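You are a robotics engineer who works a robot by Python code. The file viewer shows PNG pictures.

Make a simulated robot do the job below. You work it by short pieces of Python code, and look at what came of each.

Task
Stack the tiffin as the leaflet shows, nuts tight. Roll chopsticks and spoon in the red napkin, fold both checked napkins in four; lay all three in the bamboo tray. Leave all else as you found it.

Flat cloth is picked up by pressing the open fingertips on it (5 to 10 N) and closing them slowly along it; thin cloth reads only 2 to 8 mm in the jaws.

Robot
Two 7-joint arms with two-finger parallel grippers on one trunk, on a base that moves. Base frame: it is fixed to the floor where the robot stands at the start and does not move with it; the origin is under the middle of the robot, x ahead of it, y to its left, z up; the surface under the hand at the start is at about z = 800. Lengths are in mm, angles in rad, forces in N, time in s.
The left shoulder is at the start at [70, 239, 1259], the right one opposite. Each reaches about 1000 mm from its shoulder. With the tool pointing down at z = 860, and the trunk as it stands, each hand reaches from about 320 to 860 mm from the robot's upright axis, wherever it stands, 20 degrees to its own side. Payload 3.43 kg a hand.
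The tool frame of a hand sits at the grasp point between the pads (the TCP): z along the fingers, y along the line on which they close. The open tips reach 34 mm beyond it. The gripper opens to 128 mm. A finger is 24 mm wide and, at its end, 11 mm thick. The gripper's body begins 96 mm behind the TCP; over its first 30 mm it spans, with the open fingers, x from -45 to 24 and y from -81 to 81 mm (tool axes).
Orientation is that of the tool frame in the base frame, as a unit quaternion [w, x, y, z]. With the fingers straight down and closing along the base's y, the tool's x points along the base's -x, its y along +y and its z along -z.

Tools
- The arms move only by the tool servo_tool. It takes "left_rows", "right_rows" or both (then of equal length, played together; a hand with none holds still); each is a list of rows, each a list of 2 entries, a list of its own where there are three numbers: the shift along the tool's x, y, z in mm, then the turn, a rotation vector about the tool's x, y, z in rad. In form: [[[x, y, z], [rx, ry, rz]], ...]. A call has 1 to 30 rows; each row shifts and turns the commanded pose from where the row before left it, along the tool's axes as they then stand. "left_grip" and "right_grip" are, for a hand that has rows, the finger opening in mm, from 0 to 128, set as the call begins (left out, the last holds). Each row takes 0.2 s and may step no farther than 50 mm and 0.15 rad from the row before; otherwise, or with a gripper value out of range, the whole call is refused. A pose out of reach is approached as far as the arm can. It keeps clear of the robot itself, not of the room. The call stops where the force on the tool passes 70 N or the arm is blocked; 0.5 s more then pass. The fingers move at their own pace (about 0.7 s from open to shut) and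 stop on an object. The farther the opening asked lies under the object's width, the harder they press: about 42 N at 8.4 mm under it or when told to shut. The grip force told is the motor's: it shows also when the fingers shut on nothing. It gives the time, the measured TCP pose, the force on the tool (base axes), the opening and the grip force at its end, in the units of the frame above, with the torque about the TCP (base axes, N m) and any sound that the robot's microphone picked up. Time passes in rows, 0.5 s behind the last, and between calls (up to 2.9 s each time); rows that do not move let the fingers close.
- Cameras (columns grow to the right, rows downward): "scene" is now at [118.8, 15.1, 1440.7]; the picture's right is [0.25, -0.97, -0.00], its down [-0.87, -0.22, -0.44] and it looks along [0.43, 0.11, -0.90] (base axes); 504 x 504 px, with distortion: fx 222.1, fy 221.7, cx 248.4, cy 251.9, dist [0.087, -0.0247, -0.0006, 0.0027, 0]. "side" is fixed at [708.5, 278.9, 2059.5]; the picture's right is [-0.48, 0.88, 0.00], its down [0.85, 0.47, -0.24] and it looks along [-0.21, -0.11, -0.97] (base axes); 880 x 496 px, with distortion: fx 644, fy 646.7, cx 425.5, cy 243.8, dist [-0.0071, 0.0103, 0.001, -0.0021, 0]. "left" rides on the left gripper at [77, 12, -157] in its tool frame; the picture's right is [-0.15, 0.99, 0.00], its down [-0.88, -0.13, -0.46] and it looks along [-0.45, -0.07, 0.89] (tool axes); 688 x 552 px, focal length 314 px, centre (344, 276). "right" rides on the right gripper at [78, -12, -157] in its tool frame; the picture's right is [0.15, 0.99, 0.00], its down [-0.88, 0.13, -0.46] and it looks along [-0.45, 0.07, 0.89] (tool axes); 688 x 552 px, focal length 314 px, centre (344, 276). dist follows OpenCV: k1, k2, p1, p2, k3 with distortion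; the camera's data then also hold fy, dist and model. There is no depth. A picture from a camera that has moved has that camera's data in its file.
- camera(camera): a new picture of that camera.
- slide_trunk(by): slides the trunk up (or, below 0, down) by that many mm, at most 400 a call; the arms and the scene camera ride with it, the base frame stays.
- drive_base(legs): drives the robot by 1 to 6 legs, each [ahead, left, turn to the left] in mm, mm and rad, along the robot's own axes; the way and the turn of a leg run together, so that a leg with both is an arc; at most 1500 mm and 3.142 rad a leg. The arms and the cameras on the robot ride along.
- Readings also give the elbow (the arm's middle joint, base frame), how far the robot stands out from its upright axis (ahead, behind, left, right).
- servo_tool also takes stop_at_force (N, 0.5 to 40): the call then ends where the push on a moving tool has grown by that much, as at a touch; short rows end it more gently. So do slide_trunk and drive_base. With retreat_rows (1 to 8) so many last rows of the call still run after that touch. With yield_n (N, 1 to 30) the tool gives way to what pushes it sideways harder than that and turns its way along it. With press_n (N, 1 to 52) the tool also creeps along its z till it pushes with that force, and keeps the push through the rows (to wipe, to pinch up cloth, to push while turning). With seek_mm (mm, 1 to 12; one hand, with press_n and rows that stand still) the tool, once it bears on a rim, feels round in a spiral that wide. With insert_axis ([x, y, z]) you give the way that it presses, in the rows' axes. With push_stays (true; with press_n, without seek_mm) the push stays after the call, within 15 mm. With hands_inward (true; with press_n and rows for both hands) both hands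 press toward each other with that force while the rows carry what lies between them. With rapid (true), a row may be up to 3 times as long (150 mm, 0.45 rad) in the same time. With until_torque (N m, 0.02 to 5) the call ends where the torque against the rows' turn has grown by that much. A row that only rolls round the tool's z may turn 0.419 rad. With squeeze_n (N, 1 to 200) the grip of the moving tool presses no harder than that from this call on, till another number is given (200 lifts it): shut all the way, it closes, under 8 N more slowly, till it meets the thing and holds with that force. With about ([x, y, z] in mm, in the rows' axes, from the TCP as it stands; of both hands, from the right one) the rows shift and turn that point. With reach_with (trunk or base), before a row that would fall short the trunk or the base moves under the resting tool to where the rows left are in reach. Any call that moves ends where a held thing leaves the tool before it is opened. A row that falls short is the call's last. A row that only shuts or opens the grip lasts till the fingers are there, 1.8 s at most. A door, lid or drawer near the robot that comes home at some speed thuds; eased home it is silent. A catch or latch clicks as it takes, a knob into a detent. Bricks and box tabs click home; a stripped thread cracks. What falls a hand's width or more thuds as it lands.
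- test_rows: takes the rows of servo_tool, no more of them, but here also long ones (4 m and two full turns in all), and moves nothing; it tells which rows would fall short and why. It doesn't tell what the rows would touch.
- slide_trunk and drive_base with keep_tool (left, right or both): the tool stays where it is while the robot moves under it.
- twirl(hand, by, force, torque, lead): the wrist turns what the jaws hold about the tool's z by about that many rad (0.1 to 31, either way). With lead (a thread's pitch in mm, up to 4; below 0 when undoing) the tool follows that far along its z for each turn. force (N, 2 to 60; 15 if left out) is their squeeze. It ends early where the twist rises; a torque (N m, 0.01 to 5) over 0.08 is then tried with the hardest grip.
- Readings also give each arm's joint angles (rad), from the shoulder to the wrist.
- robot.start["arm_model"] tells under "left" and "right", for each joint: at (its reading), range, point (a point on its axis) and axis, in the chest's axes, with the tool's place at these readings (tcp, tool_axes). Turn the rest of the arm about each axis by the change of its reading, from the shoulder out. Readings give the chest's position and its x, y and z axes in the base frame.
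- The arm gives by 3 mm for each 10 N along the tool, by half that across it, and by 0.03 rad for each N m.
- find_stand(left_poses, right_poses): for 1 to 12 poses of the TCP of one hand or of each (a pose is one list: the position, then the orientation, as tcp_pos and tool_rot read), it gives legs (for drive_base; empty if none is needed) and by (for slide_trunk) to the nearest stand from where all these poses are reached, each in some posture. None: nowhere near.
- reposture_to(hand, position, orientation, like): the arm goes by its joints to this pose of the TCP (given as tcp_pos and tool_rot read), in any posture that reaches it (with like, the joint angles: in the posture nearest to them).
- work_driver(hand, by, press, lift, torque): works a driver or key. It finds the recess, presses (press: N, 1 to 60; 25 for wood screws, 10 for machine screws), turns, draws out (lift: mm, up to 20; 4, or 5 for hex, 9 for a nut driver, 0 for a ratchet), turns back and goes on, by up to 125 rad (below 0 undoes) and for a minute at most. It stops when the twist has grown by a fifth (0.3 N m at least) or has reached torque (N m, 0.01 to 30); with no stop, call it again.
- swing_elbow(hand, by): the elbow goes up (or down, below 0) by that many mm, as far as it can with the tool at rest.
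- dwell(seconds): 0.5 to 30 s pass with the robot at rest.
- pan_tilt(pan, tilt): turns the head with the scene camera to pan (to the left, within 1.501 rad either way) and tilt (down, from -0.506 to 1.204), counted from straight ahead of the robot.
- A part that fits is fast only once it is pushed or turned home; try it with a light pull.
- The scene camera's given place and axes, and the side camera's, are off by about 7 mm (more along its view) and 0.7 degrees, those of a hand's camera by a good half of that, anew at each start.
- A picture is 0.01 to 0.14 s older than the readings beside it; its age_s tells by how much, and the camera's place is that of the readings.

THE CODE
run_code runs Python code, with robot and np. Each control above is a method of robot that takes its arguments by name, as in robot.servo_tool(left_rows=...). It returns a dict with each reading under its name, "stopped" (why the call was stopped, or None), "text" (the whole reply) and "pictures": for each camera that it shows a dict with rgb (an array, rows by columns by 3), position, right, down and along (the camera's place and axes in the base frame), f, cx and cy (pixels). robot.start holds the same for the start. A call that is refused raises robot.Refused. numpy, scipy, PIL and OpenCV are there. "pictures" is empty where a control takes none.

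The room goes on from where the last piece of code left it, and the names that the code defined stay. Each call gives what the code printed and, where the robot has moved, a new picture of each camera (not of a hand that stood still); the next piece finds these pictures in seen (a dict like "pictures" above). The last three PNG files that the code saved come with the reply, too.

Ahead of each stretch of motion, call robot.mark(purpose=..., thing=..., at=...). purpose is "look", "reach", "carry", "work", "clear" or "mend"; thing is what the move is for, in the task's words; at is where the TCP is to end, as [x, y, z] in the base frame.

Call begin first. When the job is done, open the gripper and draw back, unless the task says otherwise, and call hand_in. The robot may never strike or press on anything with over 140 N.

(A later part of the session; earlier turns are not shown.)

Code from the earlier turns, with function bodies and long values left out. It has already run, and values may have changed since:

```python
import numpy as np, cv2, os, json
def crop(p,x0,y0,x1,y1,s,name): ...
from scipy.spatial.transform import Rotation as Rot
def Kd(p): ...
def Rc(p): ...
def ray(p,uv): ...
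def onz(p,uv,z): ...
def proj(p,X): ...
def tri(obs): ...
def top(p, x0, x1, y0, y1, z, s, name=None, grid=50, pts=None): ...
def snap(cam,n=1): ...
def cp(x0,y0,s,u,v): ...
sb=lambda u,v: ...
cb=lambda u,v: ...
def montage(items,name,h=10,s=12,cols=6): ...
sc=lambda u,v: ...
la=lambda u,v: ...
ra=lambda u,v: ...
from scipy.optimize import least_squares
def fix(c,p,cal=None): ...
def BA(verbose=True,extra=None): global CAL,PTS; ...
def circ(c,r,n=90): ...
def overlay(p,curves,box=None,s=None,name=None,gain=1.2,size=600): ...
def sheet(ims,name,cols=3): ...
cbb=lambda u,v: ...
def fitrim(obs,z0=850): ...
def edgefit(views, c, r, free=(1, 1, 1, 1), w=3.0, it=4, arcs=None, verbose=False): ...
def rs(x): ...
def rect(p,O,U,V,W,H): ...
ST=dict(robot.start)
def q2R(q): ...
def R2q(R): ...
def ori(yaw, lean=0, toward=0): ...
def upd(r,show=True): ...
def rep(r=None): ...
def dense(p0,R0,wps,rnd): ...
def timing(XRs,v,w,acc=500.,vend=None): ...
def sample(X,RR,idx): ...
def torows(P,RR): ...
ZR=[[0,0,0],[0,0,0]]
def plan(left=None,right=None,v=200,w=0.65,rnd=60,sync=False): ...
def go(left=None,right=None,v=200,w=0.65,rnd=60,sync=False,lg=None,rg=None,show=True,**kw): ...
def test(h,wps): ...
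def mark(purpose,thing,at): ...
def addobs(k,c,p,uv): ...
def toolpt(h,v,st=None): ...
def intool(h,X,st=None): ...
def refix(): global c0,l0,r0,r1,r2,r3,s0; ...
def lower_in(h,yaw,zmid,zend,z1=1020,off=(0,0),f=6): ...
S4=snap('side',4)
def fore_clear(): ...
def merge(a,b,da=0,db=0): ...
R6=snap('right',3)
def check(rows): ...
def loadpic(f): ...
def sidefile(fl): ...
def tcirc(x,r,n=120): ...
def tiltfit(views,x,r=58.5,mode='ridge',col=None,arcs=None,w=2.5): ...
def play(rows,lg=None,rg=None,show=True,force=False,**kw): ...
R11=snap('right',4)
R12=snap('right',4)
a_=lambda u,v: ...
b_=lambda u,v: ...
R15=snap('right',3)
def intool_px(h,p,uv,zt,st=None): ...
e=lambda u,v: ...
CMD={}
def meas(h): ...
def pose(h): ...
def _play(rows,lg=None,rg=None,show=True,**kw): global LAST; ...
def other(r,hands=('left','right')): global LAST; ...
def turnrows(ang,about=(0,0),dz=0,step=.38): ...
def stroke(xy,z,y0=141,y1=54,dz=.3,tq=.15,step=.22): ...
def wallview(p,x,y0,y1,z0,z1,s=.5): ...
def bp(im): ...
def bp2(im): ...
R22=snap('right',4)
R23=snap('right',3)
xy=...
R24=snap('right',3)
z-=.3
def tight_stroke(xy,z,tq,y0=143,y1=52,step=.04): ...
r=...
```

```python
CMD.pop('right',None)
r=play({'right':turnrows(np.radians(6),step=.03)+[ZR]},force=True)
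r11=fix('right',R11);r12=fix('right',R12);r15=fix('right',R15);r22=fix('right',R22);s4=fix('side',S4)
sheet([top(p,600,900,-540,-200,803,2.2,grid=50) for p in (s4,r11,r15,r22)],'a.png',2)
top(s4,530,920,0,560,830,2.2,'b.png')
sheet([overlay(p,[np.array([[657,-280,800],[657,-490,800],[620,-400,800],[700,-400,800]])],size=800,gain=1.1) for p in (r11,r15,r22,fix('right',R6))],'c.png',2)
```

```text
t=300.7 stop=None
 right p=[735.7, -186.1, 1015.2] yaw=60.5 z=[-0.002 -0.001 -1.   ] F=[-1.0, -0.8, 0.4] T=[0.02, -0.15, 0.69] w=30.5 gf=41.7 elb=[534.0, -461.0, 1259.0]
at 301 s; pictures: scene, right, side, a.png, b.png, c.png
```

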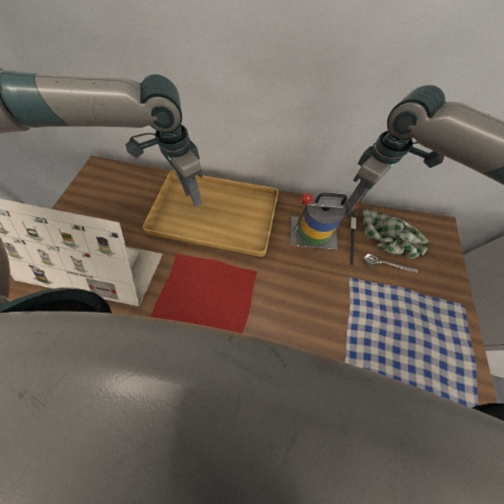

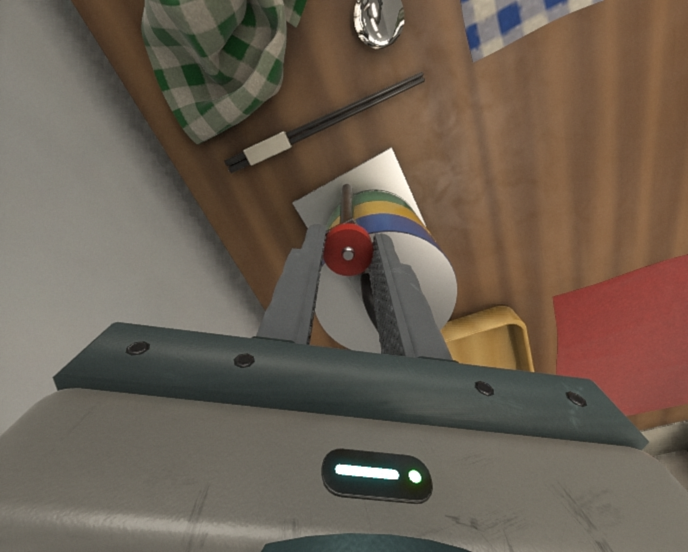

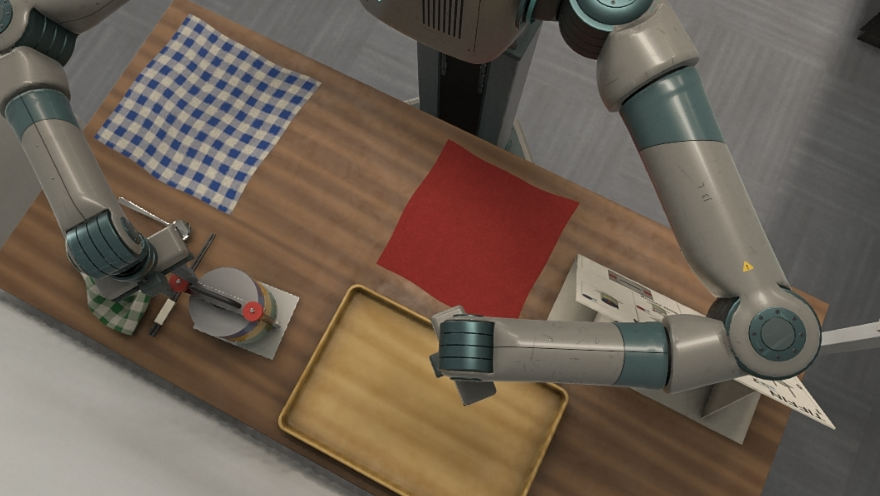

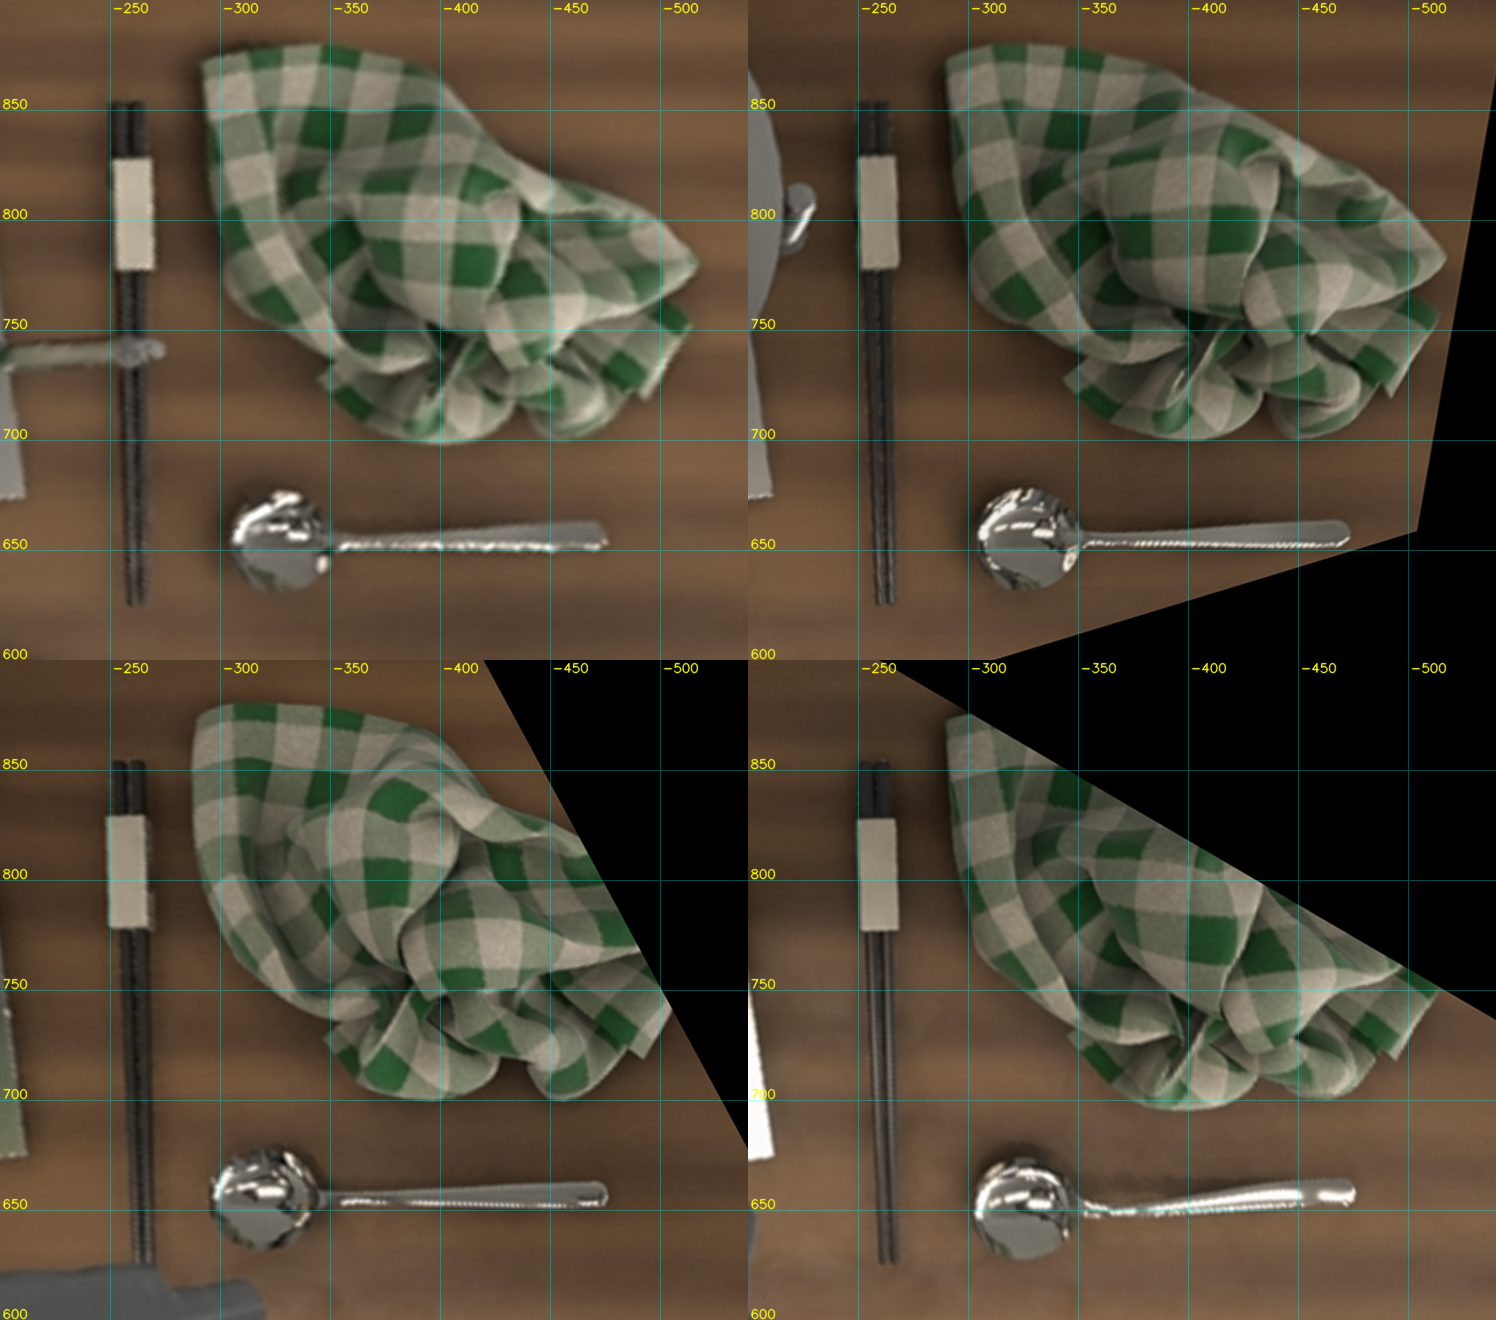

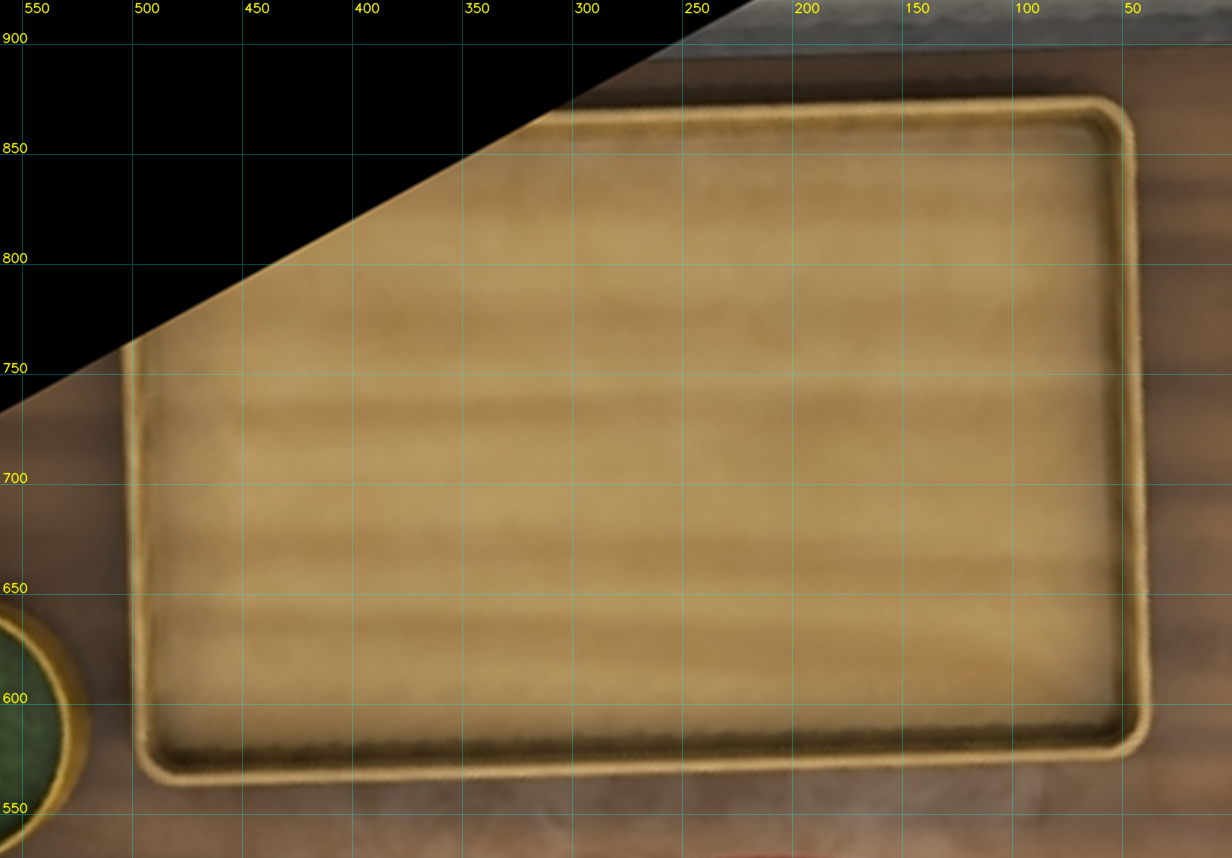

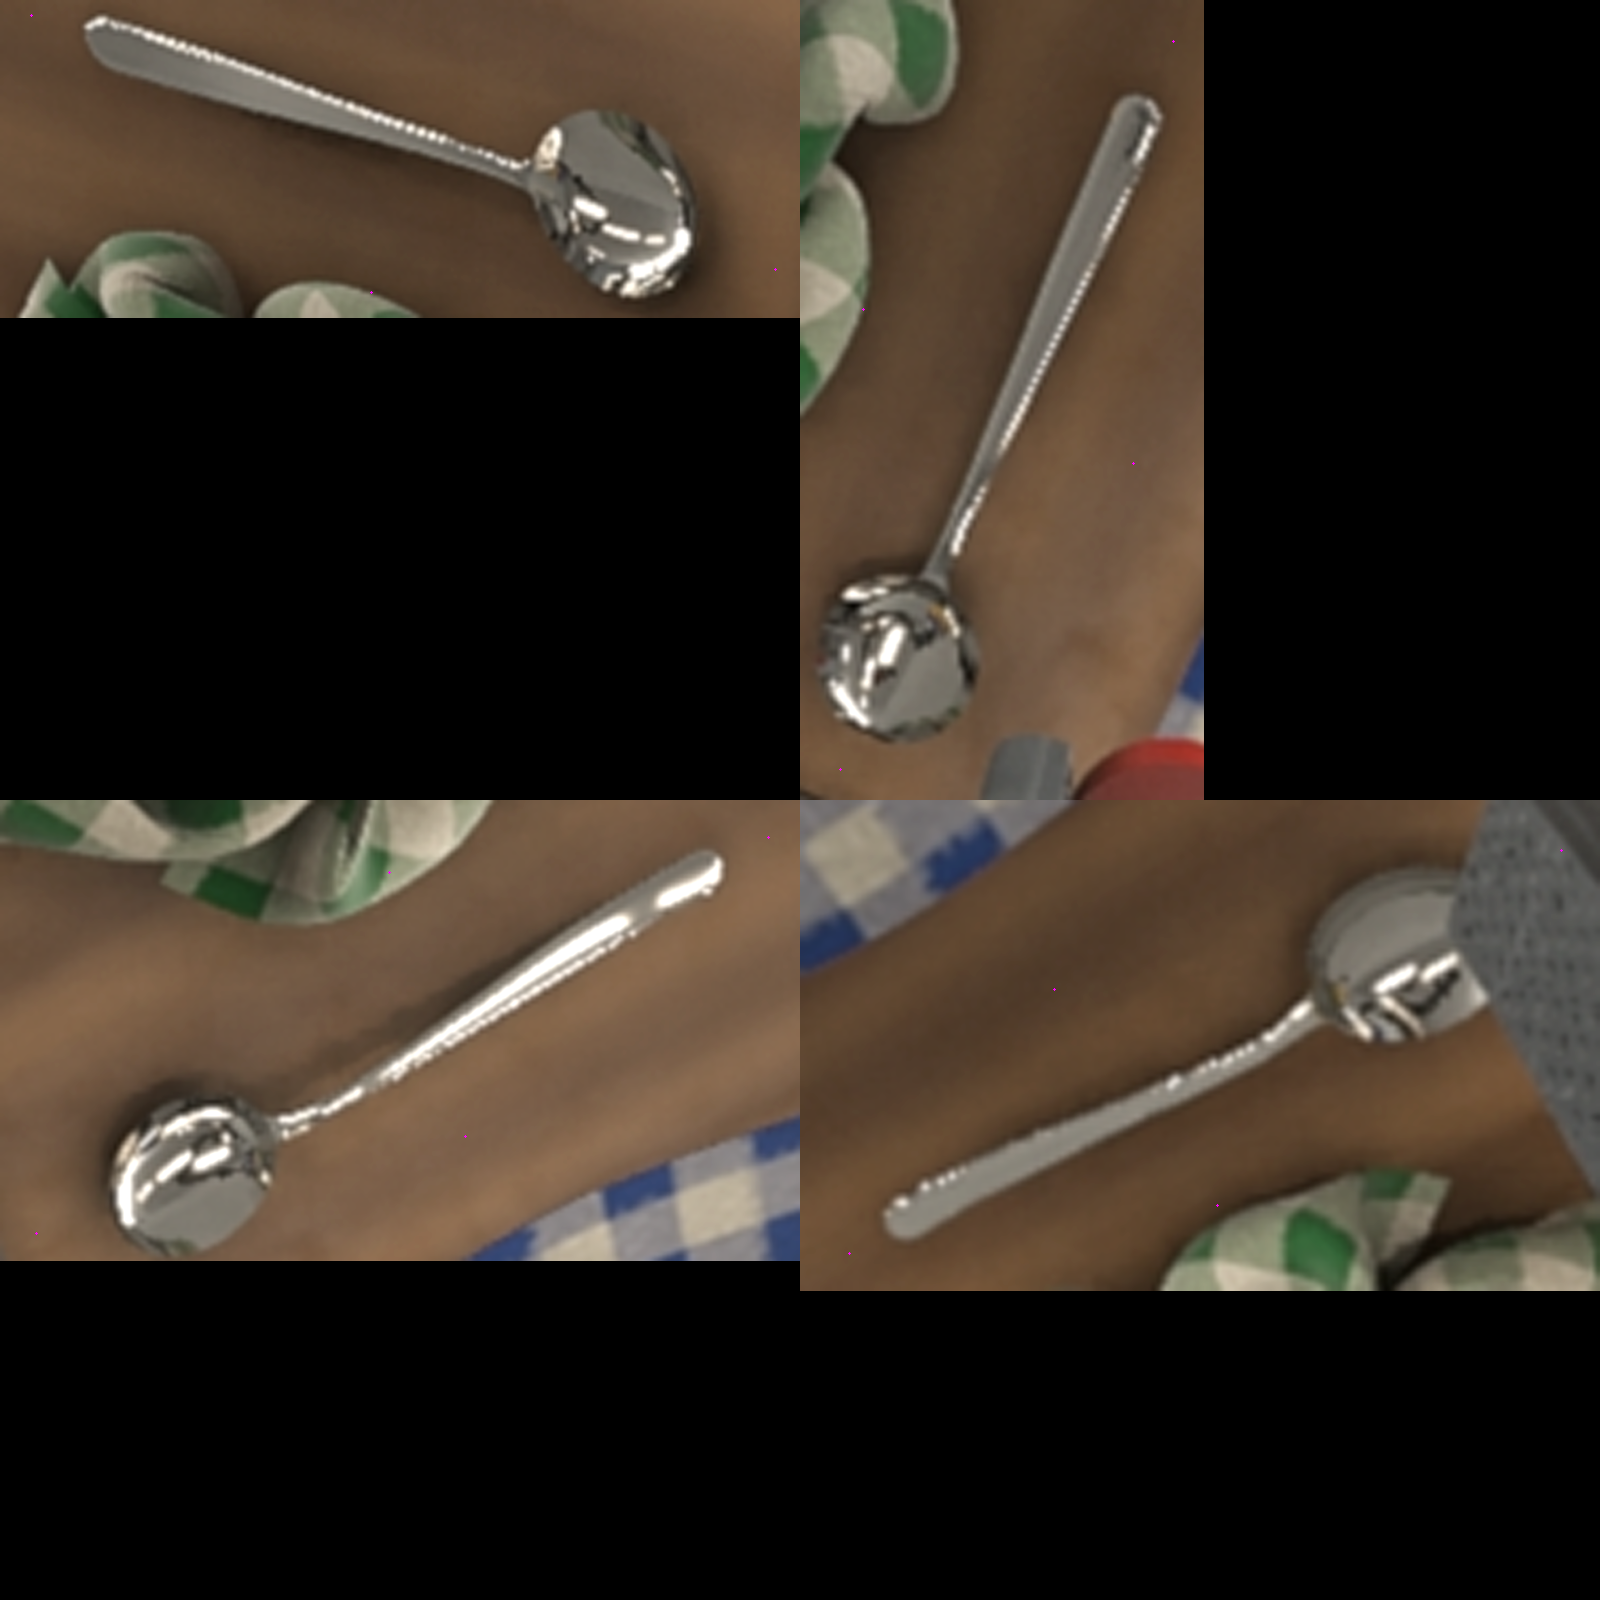

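```python
print([(k,ST[k]) for k in ST if k not in robot.start])
S9=snap('side',4);C9=snap('scene',4)
sheet([cv2.resize(S9['rgb'][265:335,160:280],None,fx=8,fy=8,interpolation=cv2.INTER_CUBIC),cv2.resize(C9['rgb'][180:250,280:380],None,fx=8,fy=8,interpolation=cv2.INTER_CUBIC)],'a.png',2)
```

```text
[("right joints allow a turn about the tool's z of", [3.142, -2.967]), ('left_mean force', [-0.62, 0.02, -0.12]), ('right_mean force', [0.73, 1.18, 4.53]), ('stopped in row 7 (right hand)', "the force on the tool changed by as much as was asked; the commanded pose now lies on the row's line, as far along as the tool got"), ("left joints allow a turn about the tool's z of", [3.316, -2.618]), ('stopped in row 8 (left hand)', "the force on the tool changed by as much as was asked; the commanded pose now lies on the row's line, as far along as the tool got"), ('left hand out of reach, approached as far as the arm can', 'row 16 (row 16: joint 4 at its end (1 is at the shoulder); short by 29.0 mm and 0.017 rad)'), ('stopped in row 15 (right hand)', "the force on the tool changed by as much as was asked; the commanded pose now lies on the row's line, as far along as the tool got"), ('stopped in row 16 (left hand)', "the force on the tool changed by as much as was asked; the commanded pose now lies on the row's line, as far along as the tool got"), ('stopped in row 14 (right hand)', "the force on the tool changed by as much as was asked; the commanded pose now lies on the row's line, as far along as the tool got"), ('stopped in row 8 (right hand)', "the force on the tool changed by as much as was asked; the commanded pose now lies on the row's line, as far along as the tool got"), ('the right tool went since the first touch', [0.1, -0.2, 0.0]), ('stopped in row 27 (right hand)', 'the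 torque grew by the amount asked; the commanded pose is now the measured one')]
at 301 s; pictures: a.png
```

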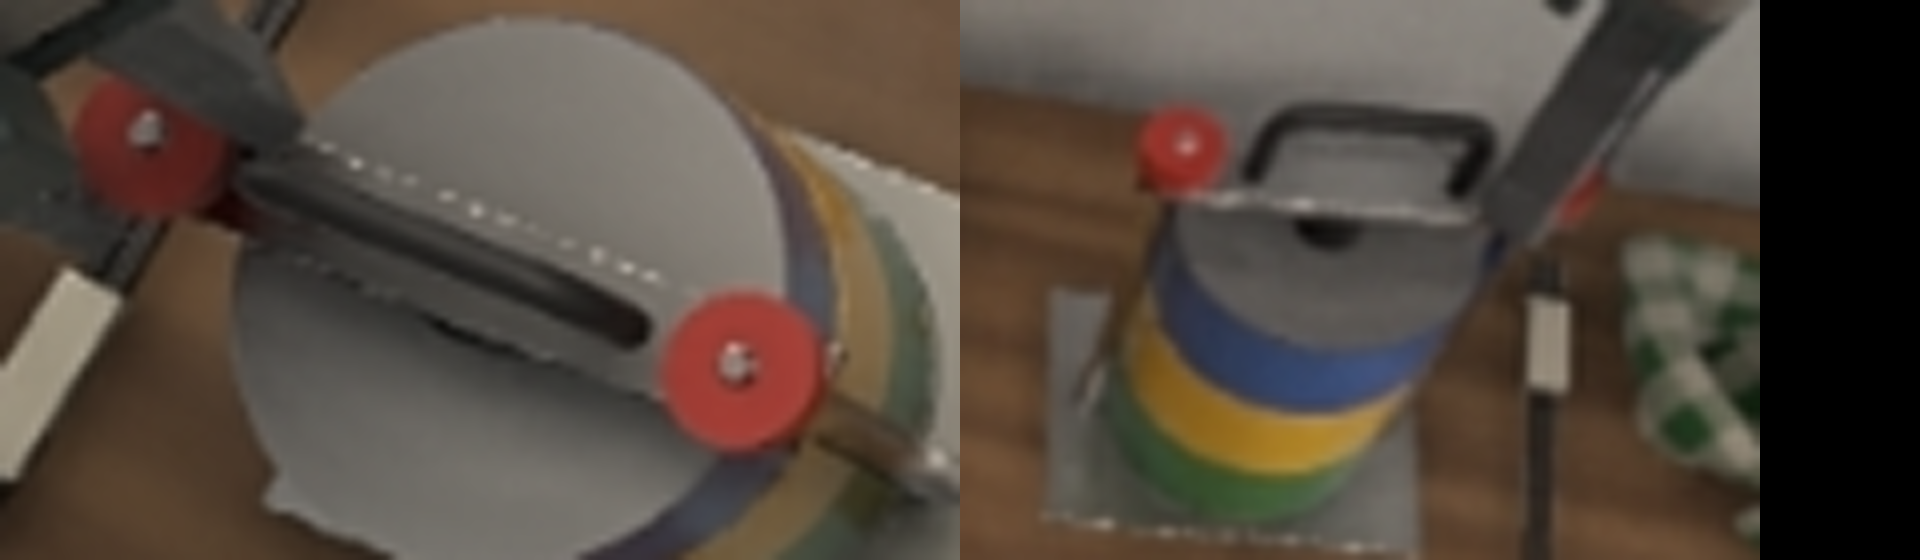

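```python
AM=robot.start['arm_model']
def fk(h,q):
    m=AM[h];R=np.eye(3);t=np.zeros(3);P=[];A=[]
    for i in range(7):
        p=np.array(m['point'][i]);a=np.array(m['axis'][i]);a=a/np.linalg.norm(a)
        P.append(R@p+t);A.append(R@a)
        Ri=Rot.from_rotvec(a*(q[i]-m['at'][i])).as_matrix()
        t=R@(p-Ri@p)+t;R=R@Ri
    return R@np.array(m['tcp'])+t,R@np.array(m['tool_axes']).T,np.array(P),np.array(A)
def ik(h,pos,R,chest,q0,yaw=0,elbz=None):
    Rb=Rot.from_euler('z',yaw,degrees=True)
    pl=Rb.inv().apply(np.array(pos,float)-chest);Rl=(Rb.inv()*R)
    lo,hi=np.array(AM[h]['range']).T
    def res(q):
        p,Rm,P,A=fk(h,q)
        r=[(p-pl),300*(Rl.inv()*Rot.from_matrix(Rm)).as_rotvec(),1.0*(q-q0)]
        if elbz is not None:r.append([.05*(P[3][2]+chest[2]-elbz)])
        return np.concatenate(r)
    s=least_squares(res,np.clip(q0,lo+.01,hi-.01),bounds=(lo,hi));p,Rm,P,A=fk(h,s.x)
    return s.x,np.linalg.norm(s.fun[:6]),Rb.apply(P)+chest
for h in('left','right'):
    p,Rm,P,A=fk(h,ST[h+'_joint angles']);print(h,np.round(p+ST['chest position']),ST[h+'_tcp_pos'],np.round(P[3]+ST['chest position']),ST[h+'_elbow'])
print(test('left',[((500,150,950),ori(-70)),((366,77,850),ori(-90)),((366,-63,836),ori(-90))])['text'])
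for nm,h,pp,y in(('L near','left',(228,195,836),-90),('R near','right',(228,-70,836),90),('L far','left',(500,195,836),-90),('R far','right',(500,-70,836),90),('L tray','left',(815,300,845),-90),('R tray','right',(815,150,845),90)):
    print(nm,test(h,[((np.array(pp)+meas(h)[0])/2+[60,0,0],ori(y)),(pp,ori(y))])['text'])
```

```text
left [ 627.  285. 1033.] [627.9, 284.7, 1028.5] [ 451.  573. 1314.] [448.0, 572.0, 1313.0]
right [ 734. -187. 1020.] [735.7, -186.1, 1015.2] [ 535. -460. 1260.] [534.0, -461.0, 1259.0]
every row is in reach
L near left hand would fall short: row 2 (row 2: joint 4 at its end (1 is at the shoulder); short by 176.0 mm and 0.0 rad; the last pose is in reach with the trunk moved by 50.0 mm; with reach_with the robot looks for a place from which the rows are in reach)
R near every row is in reach
L far every row is in reach
R far every row is in reach
L tray every row is in reach
R tray right hand would fall short: row 2 (row 2: the arm would meet the robot's body; short by 52.0 mm and 0.0 rad; the last pose is in reach with the trunk moved by -100.0 mm; with reach_with the robot looks for a place from which the rows are in reach)
at 301 s; pictures: scene, side
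```

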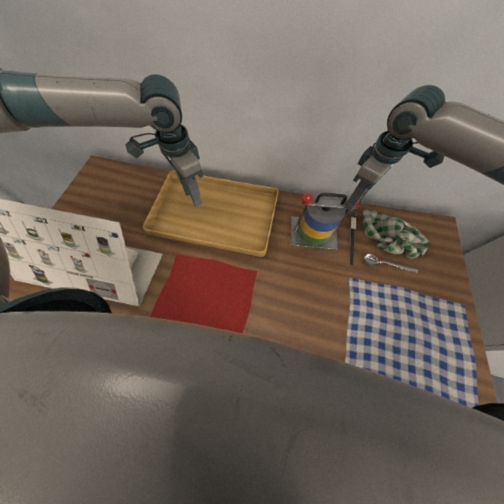

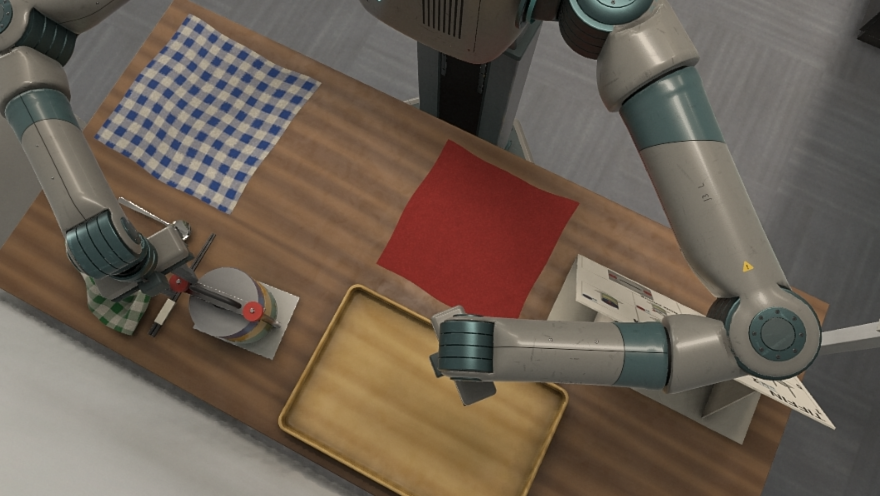

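```python
def leaf_clear():
    # distance of the left forearm's axis and elbow from the leaflet's top and right edges
    p,R=meas('left');W=p-R.apply([0,0,236]);E=np.array(ST['left_elbow'])
    t=np.linspace(0,1,50)[:,None];A=E+(W-E)*t;u=np.linspace(0,1,60)[:,None]
    T=np.vstack([np.array([458,398,1066])+u*np.array([-12,421,0]),np.array([458,398,1066])+u*np.array([-150,0,-265])])
    return round(np.linalg.norm(A[:,None]-T[None],axis=2).min()),round(np.linalg.norm(E-T,axis=1).min())
CMD.pop('right',None)
mark('clear','nut',(735,-186,1075))
b=plan(right=[((735.6,-186.2,1072),ori(60))],v=130);b['right']=[ZR]+b['right']
r=play(b,rg=40)
mark('reach','red napkin',(366,77,836))
r=other(robot.swing_elbow(hand='left',by=110),['left'])
a=plan(left=[((500,160,970),None),((366,77,885),ori(-90))],v=180,rnd=100)
b=plan(right=[((803,-259,1060),ori(15)),((803,-259,880),ori(1.5))],v=150,rnd=50)
r=play(merge(a,b),lg=128,rg=30);print(leaf_clear())
R25=snap('right',3);r25=fix('right',R25);top(r25,700,880,-330,-190,807,5,'a.png',grid=20)
```

```text
t=302.5 stop=None
 right p=[734.8, -186.5, 1072.0] yaw=58.4 z=[ 0.007 -0.001 -1.   ] F=[-0.4, 0.1, 0.2] T=[-0.03, -0.08, -0.01] w=40.5 gf=0.1 elb=[538.0, -466.0, 1285.0]
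t=304.1 stop=None
 left p=[627.8, 284.6, 1028.6] yaw=-39.8 z=[ 0.002 -0.007 -1.   ] F=[-0.5, 0.1, -0.4] T=[-0.02, -0.08, 0.01] w=40.0 gf=0.0 elb=[471.0, 550.0, 1415.0]
t=308.1 stop=None
 left p=[366.0, 76.4, 885.2] yaw=-89.8 z=[ 0.004 -0.001 -1.   ] F=[-0.1, 0.7, -0.2] T=[-0.14, 0.0, 0.02] w=128.0 gf=0.0 elb=[580.0, 314.0, 1223.0]
 right p=[802.4, -260.1, 879.7] yaw=0.5 z=[ 0.004  0.006 -1.   ] F=[-0.5, 0.0, 0.4] T=[-0.01, -0.1, -0.02] w=29.5 gf=0.1 elb=[521.0, -442.0, 1194.0]
(205, 216)
at 308 s; pictures: scene, right, left, side, a.png
```

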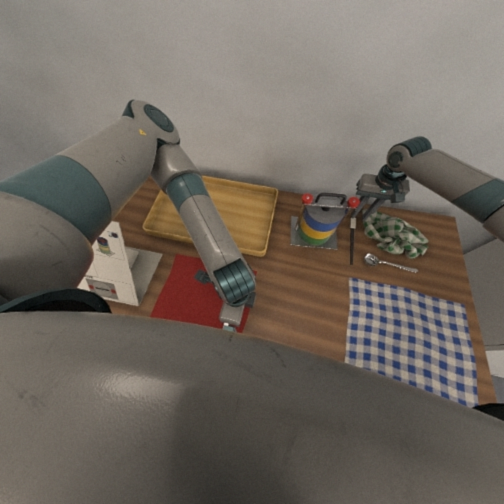

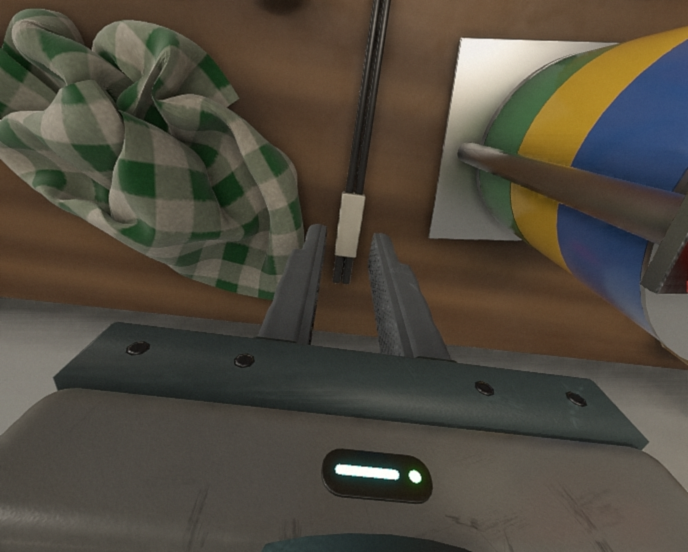

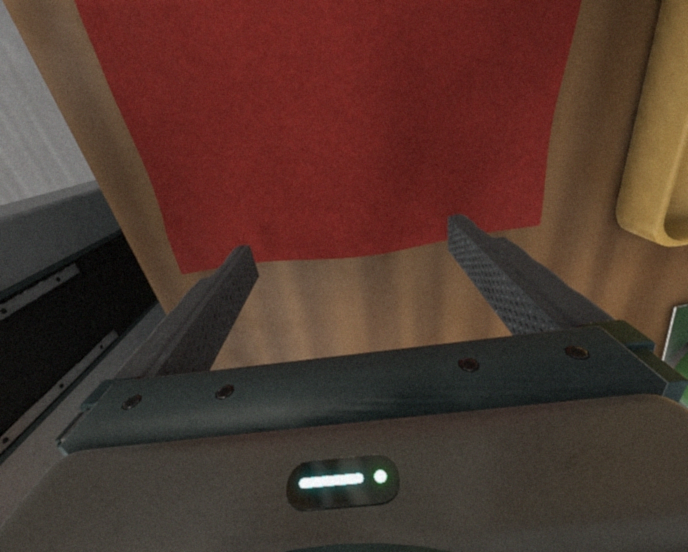

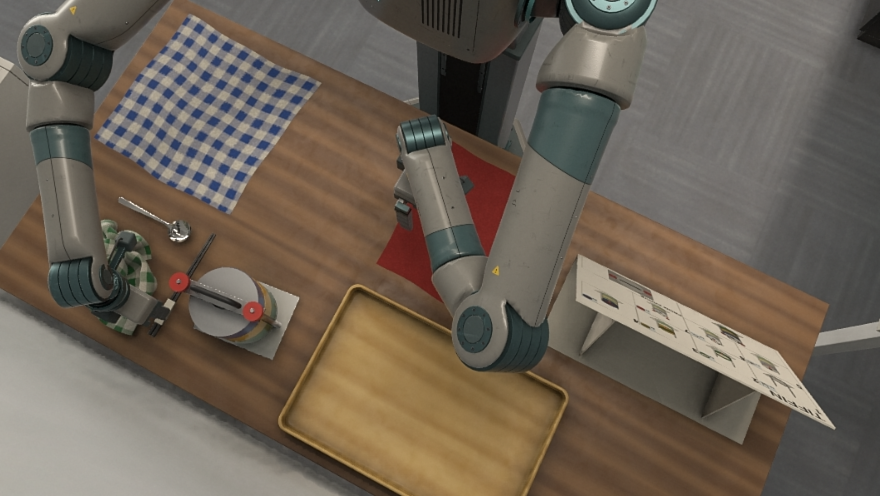

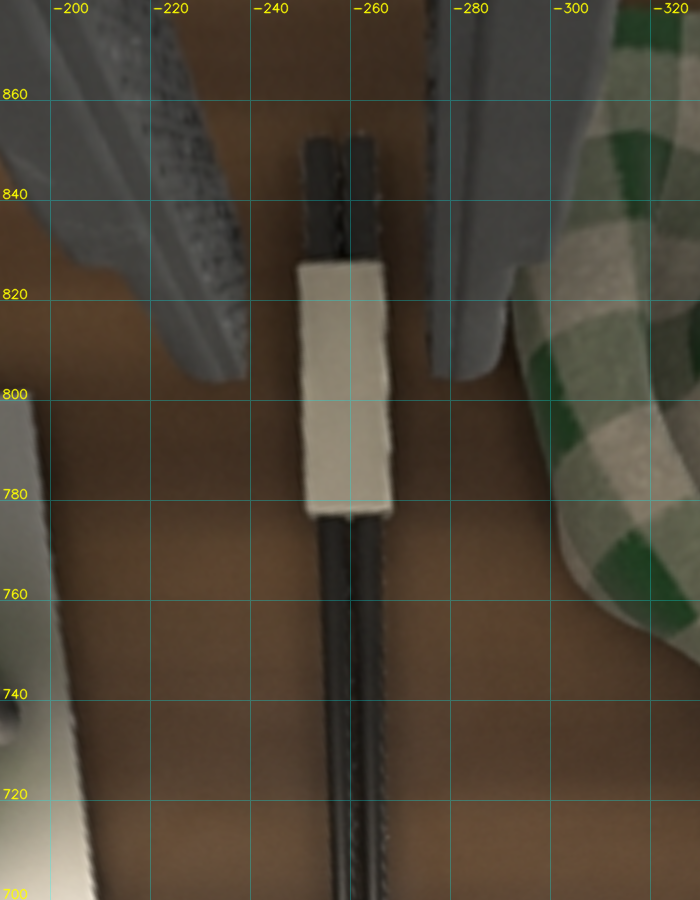

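```python
r=go(left=[((366,75,843),ori(-90))],v=90,show=False)
r=go(left=[((366,75,828),ori(-90))],v=12,stop_at_force=3)
ZT_L=r['left_tcp_pos'][2]
mark('work','red napkin',(366,-65,ZT_L))
p,R=pose('left')
r=go(left=[((366,-65,p[2]),ori(-90))],v=70,press_n=4)
S10=snap('side',2);top(fix('side',S10),150,700,-300,420,800,1.6,'a.png')
```

```text
t=311.1 stop=stopped in row 6 (left hand): the force on the tool changed by as much as was asked; the commanded pose now lies on the row's line, as far along as the tool got
 left p=[365.4, 75.0, 835.4] yaw=-89.8 z=[-0.     0.003 -1.   ] F=[-0.3, -0.4, 0.4] T=[0.05, -0.05, 0.01] w=128.0 gf=0.1 elb=[549.0, 341.0, 1164.0]
t=313.9 stop=None
 left p=[366.5, -64.9, 835.2] yaw=-89.8 z=[-0.     0.003 -1.   ] F=[-0.3, 2.2, 4.8] T=[-0.16, -0.07, 0.03] w=128.0 gf=0.1 elb=[548.0, 210.0, 1140.0]
at 314 s; pictures: scene, left, side, a.png
```

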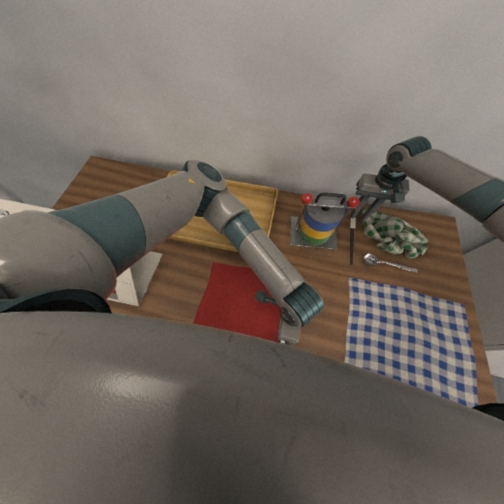

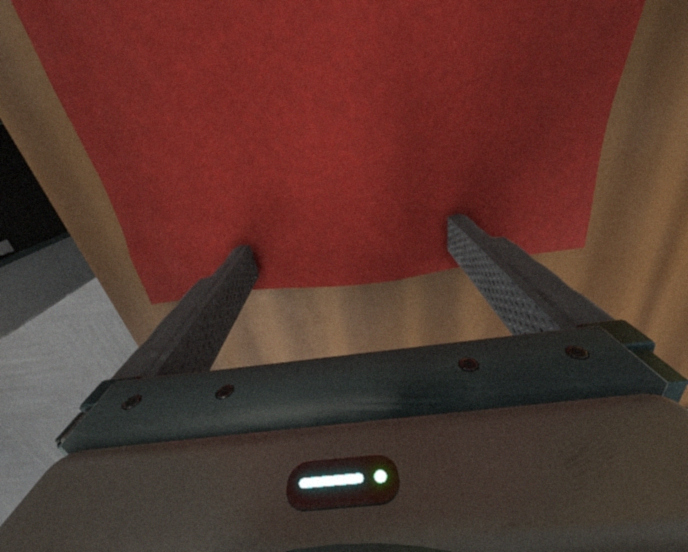

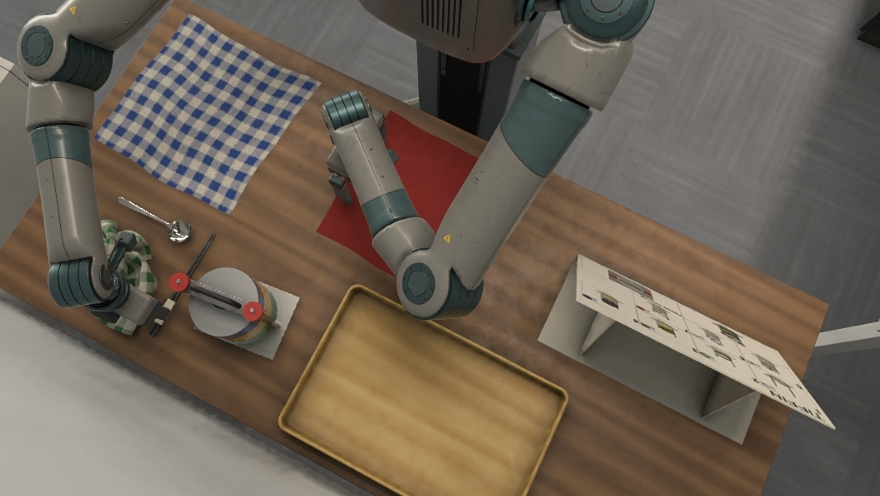

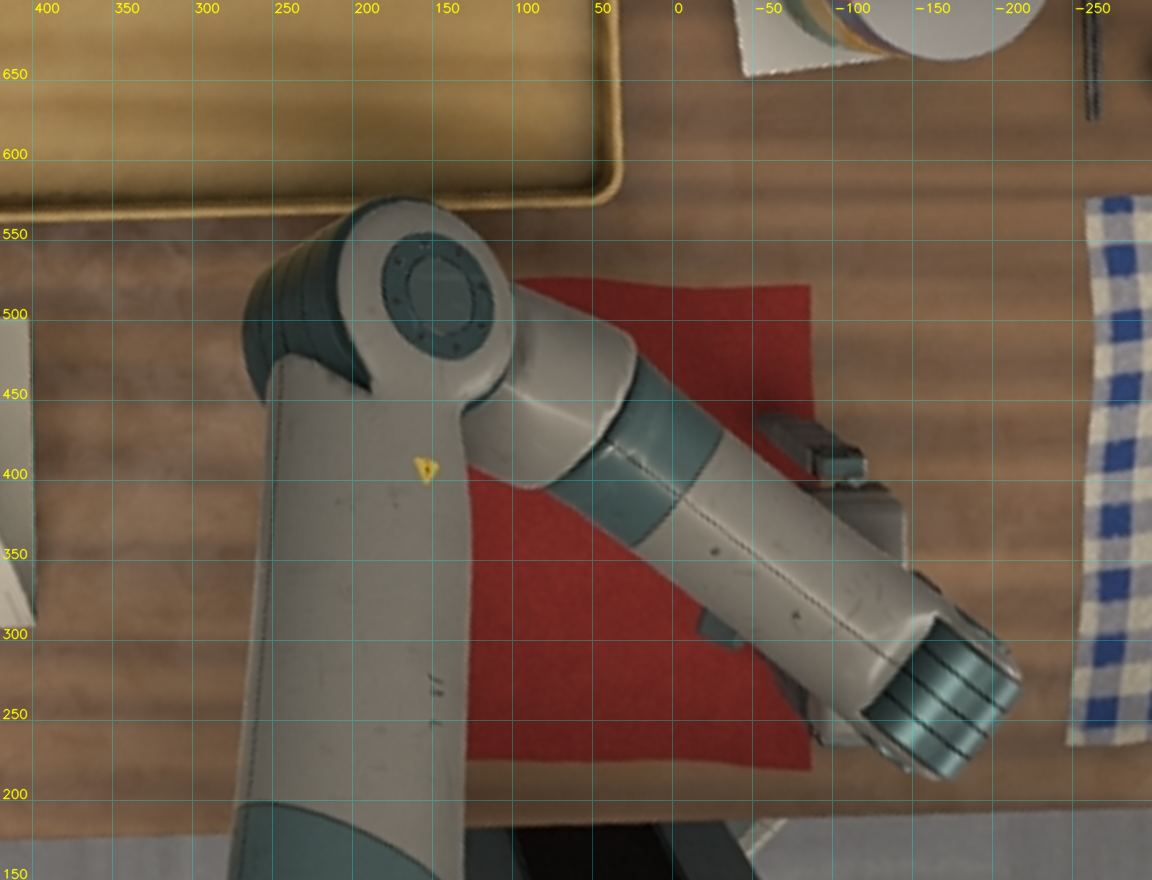

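```python
mark('reach','chopsticks',(802,-258,835.5))
a=plan(left=[((368,-60,900),None),((480,150,1000),None),((590,330,1040),ori(-90))],v=200,rnd=[30,100])
b=plan(right=[((802,-258.2,855),ori(1.5)),((802,-258.2,835.5),ori(1.5))],v=70,rnd=8)
r=play(merge(a,b),lg=40);print(leaf_clear())
if not r['stopped'] and abs(r['right_ft_force'][2])<4:
    r=play({'right':[ZR]},rg=0,squeeze_n=15)
print(test('right',[((802,-259,900),ori(1.5)),((740,-330,920),ori(10)),((520,-250,920),ori(30)),((420,126,880),ori(90)),((420,126,837),ori(90))])['text'])
```

```text
t=318.4 stop=None
 left p=[591.3, 329.2, 1037.8] yaw=-90.5 z=[-0.006 -0.003 -1.   ] F=[-0.5, -0.2, -0.7] T=[0.03, -0.09, 0.01] w=40.5 gf=0.1 elb=[411.0, 601.0, 1373.0]
 right p=[802.2, -258.0, 835.7] yaw=1.0 z=[ 0.004  0.004 -1.   ] F=[-0.1, -0.1, -0.4] T=[0.03, -0.03, 0.01] w=29.5 gf=0.0 elb=[519.0, -425.0, 1172.0]
(248, 310)
t=320.0 stop=None
 right p=[802.3, -258.5, 835.5] yaw=1.0 z=[ 0.  0. -1.] F=[-0.5, -0.3, 0.2] T=[0.04, -0.1, -0.01] w=16.2 gf=12.3 elb=[520.0, -425.0, 1172.0]
every row is in reach
at 320 s; pictures: scene, right, left, side
```

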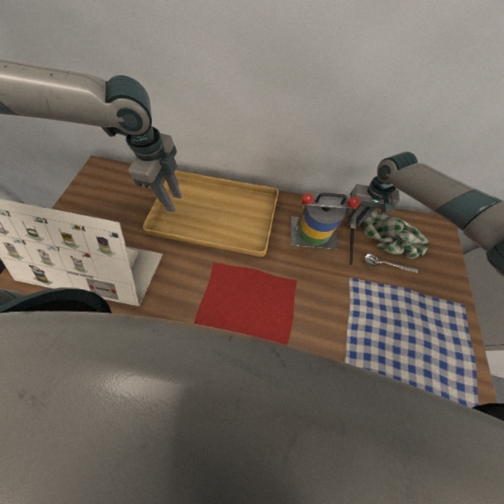

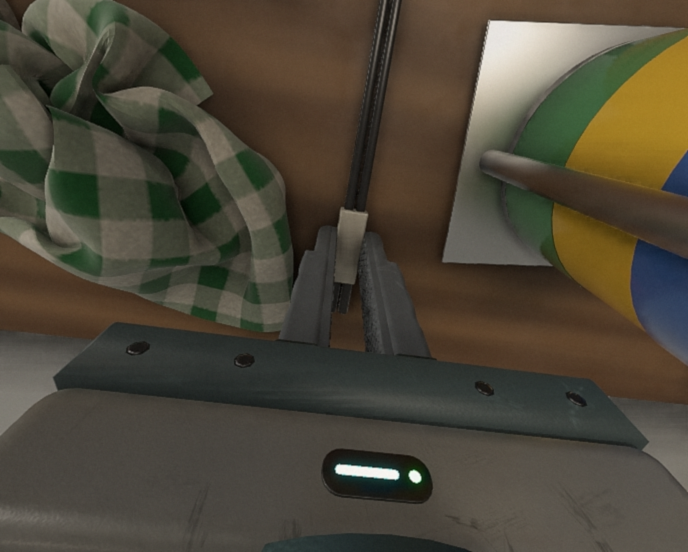

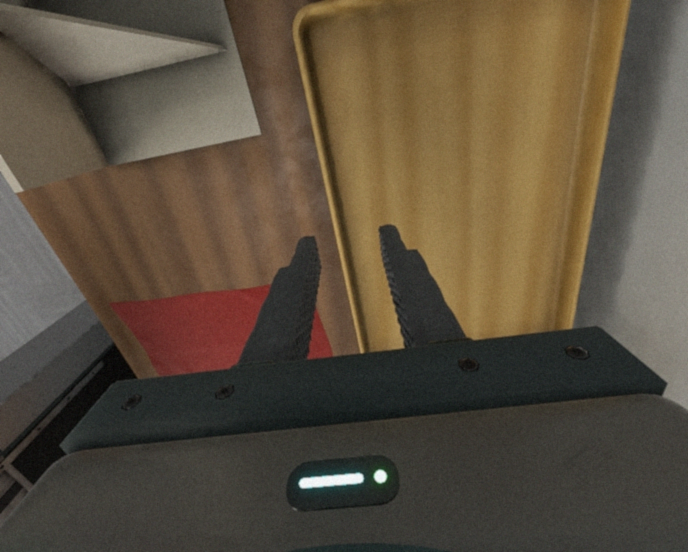

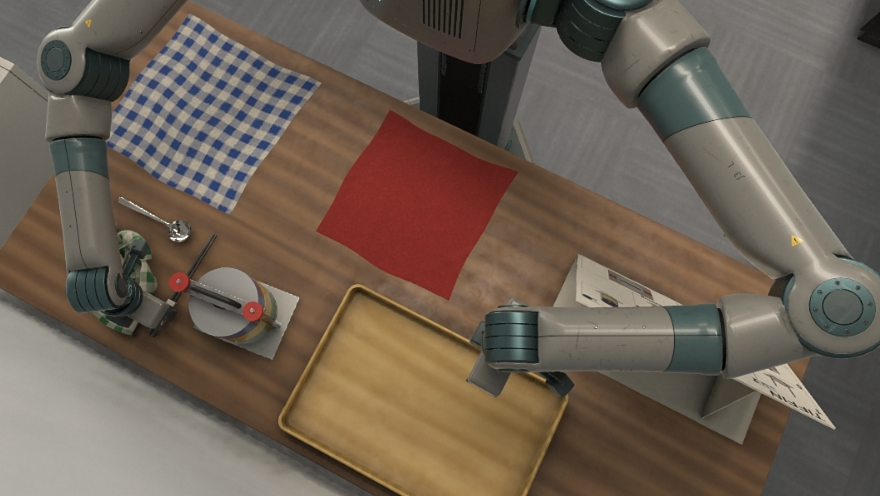

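```python
XC=420;YC=63
mark('carry','chopsticks',(XC,YC+63,837))
r=go(right=[((802,-260,935),ori(1)),((590,-262,935),ori(10)),((XC+5,60,900),ori(80)),((XC,YC+63,880),ori(90)),((XC,YC+63,846),ori(90))],v=200,rnd=[40,100,30,15])
if not r['stopped']:
    r=go(right=[((XC,YC+63,834),ori(90))],v=12,stop_at_force=3)
R26=snap('right',2);top(fix('right',R26),300,560,-150,260,803,3,'a.png')
```

```text
t=325.1 stop=None
 right p=[423.1, 129.1, 844.8] yaw=89.4 z=[ 0.     0.003 -1.   ] F=[-1.1, 0.4, 0.6] T=[-0.07, -0.21, 0.0] w=16.2 gf=12.6 elb=[527.0, -193.0, 1109.0]
t=326.9 stop=stopped in row 5 (right hand): the force on the tool changed by as much as was asked; the commanded pose now lies on the row's line, as far along as the tool got
 right p=[421.9, 127.6, 836.6] yaw=89.4 z=[ 0.004  0.001 -1.   ] F=[0.4, -0.1, 1.8] T=[0.02, -0.03, -0.01] w=16.2 gf=12.0 elb=[524.0, -194.0, 1105.0]
at 327 s; pictures: scene, right, side, a.png
```

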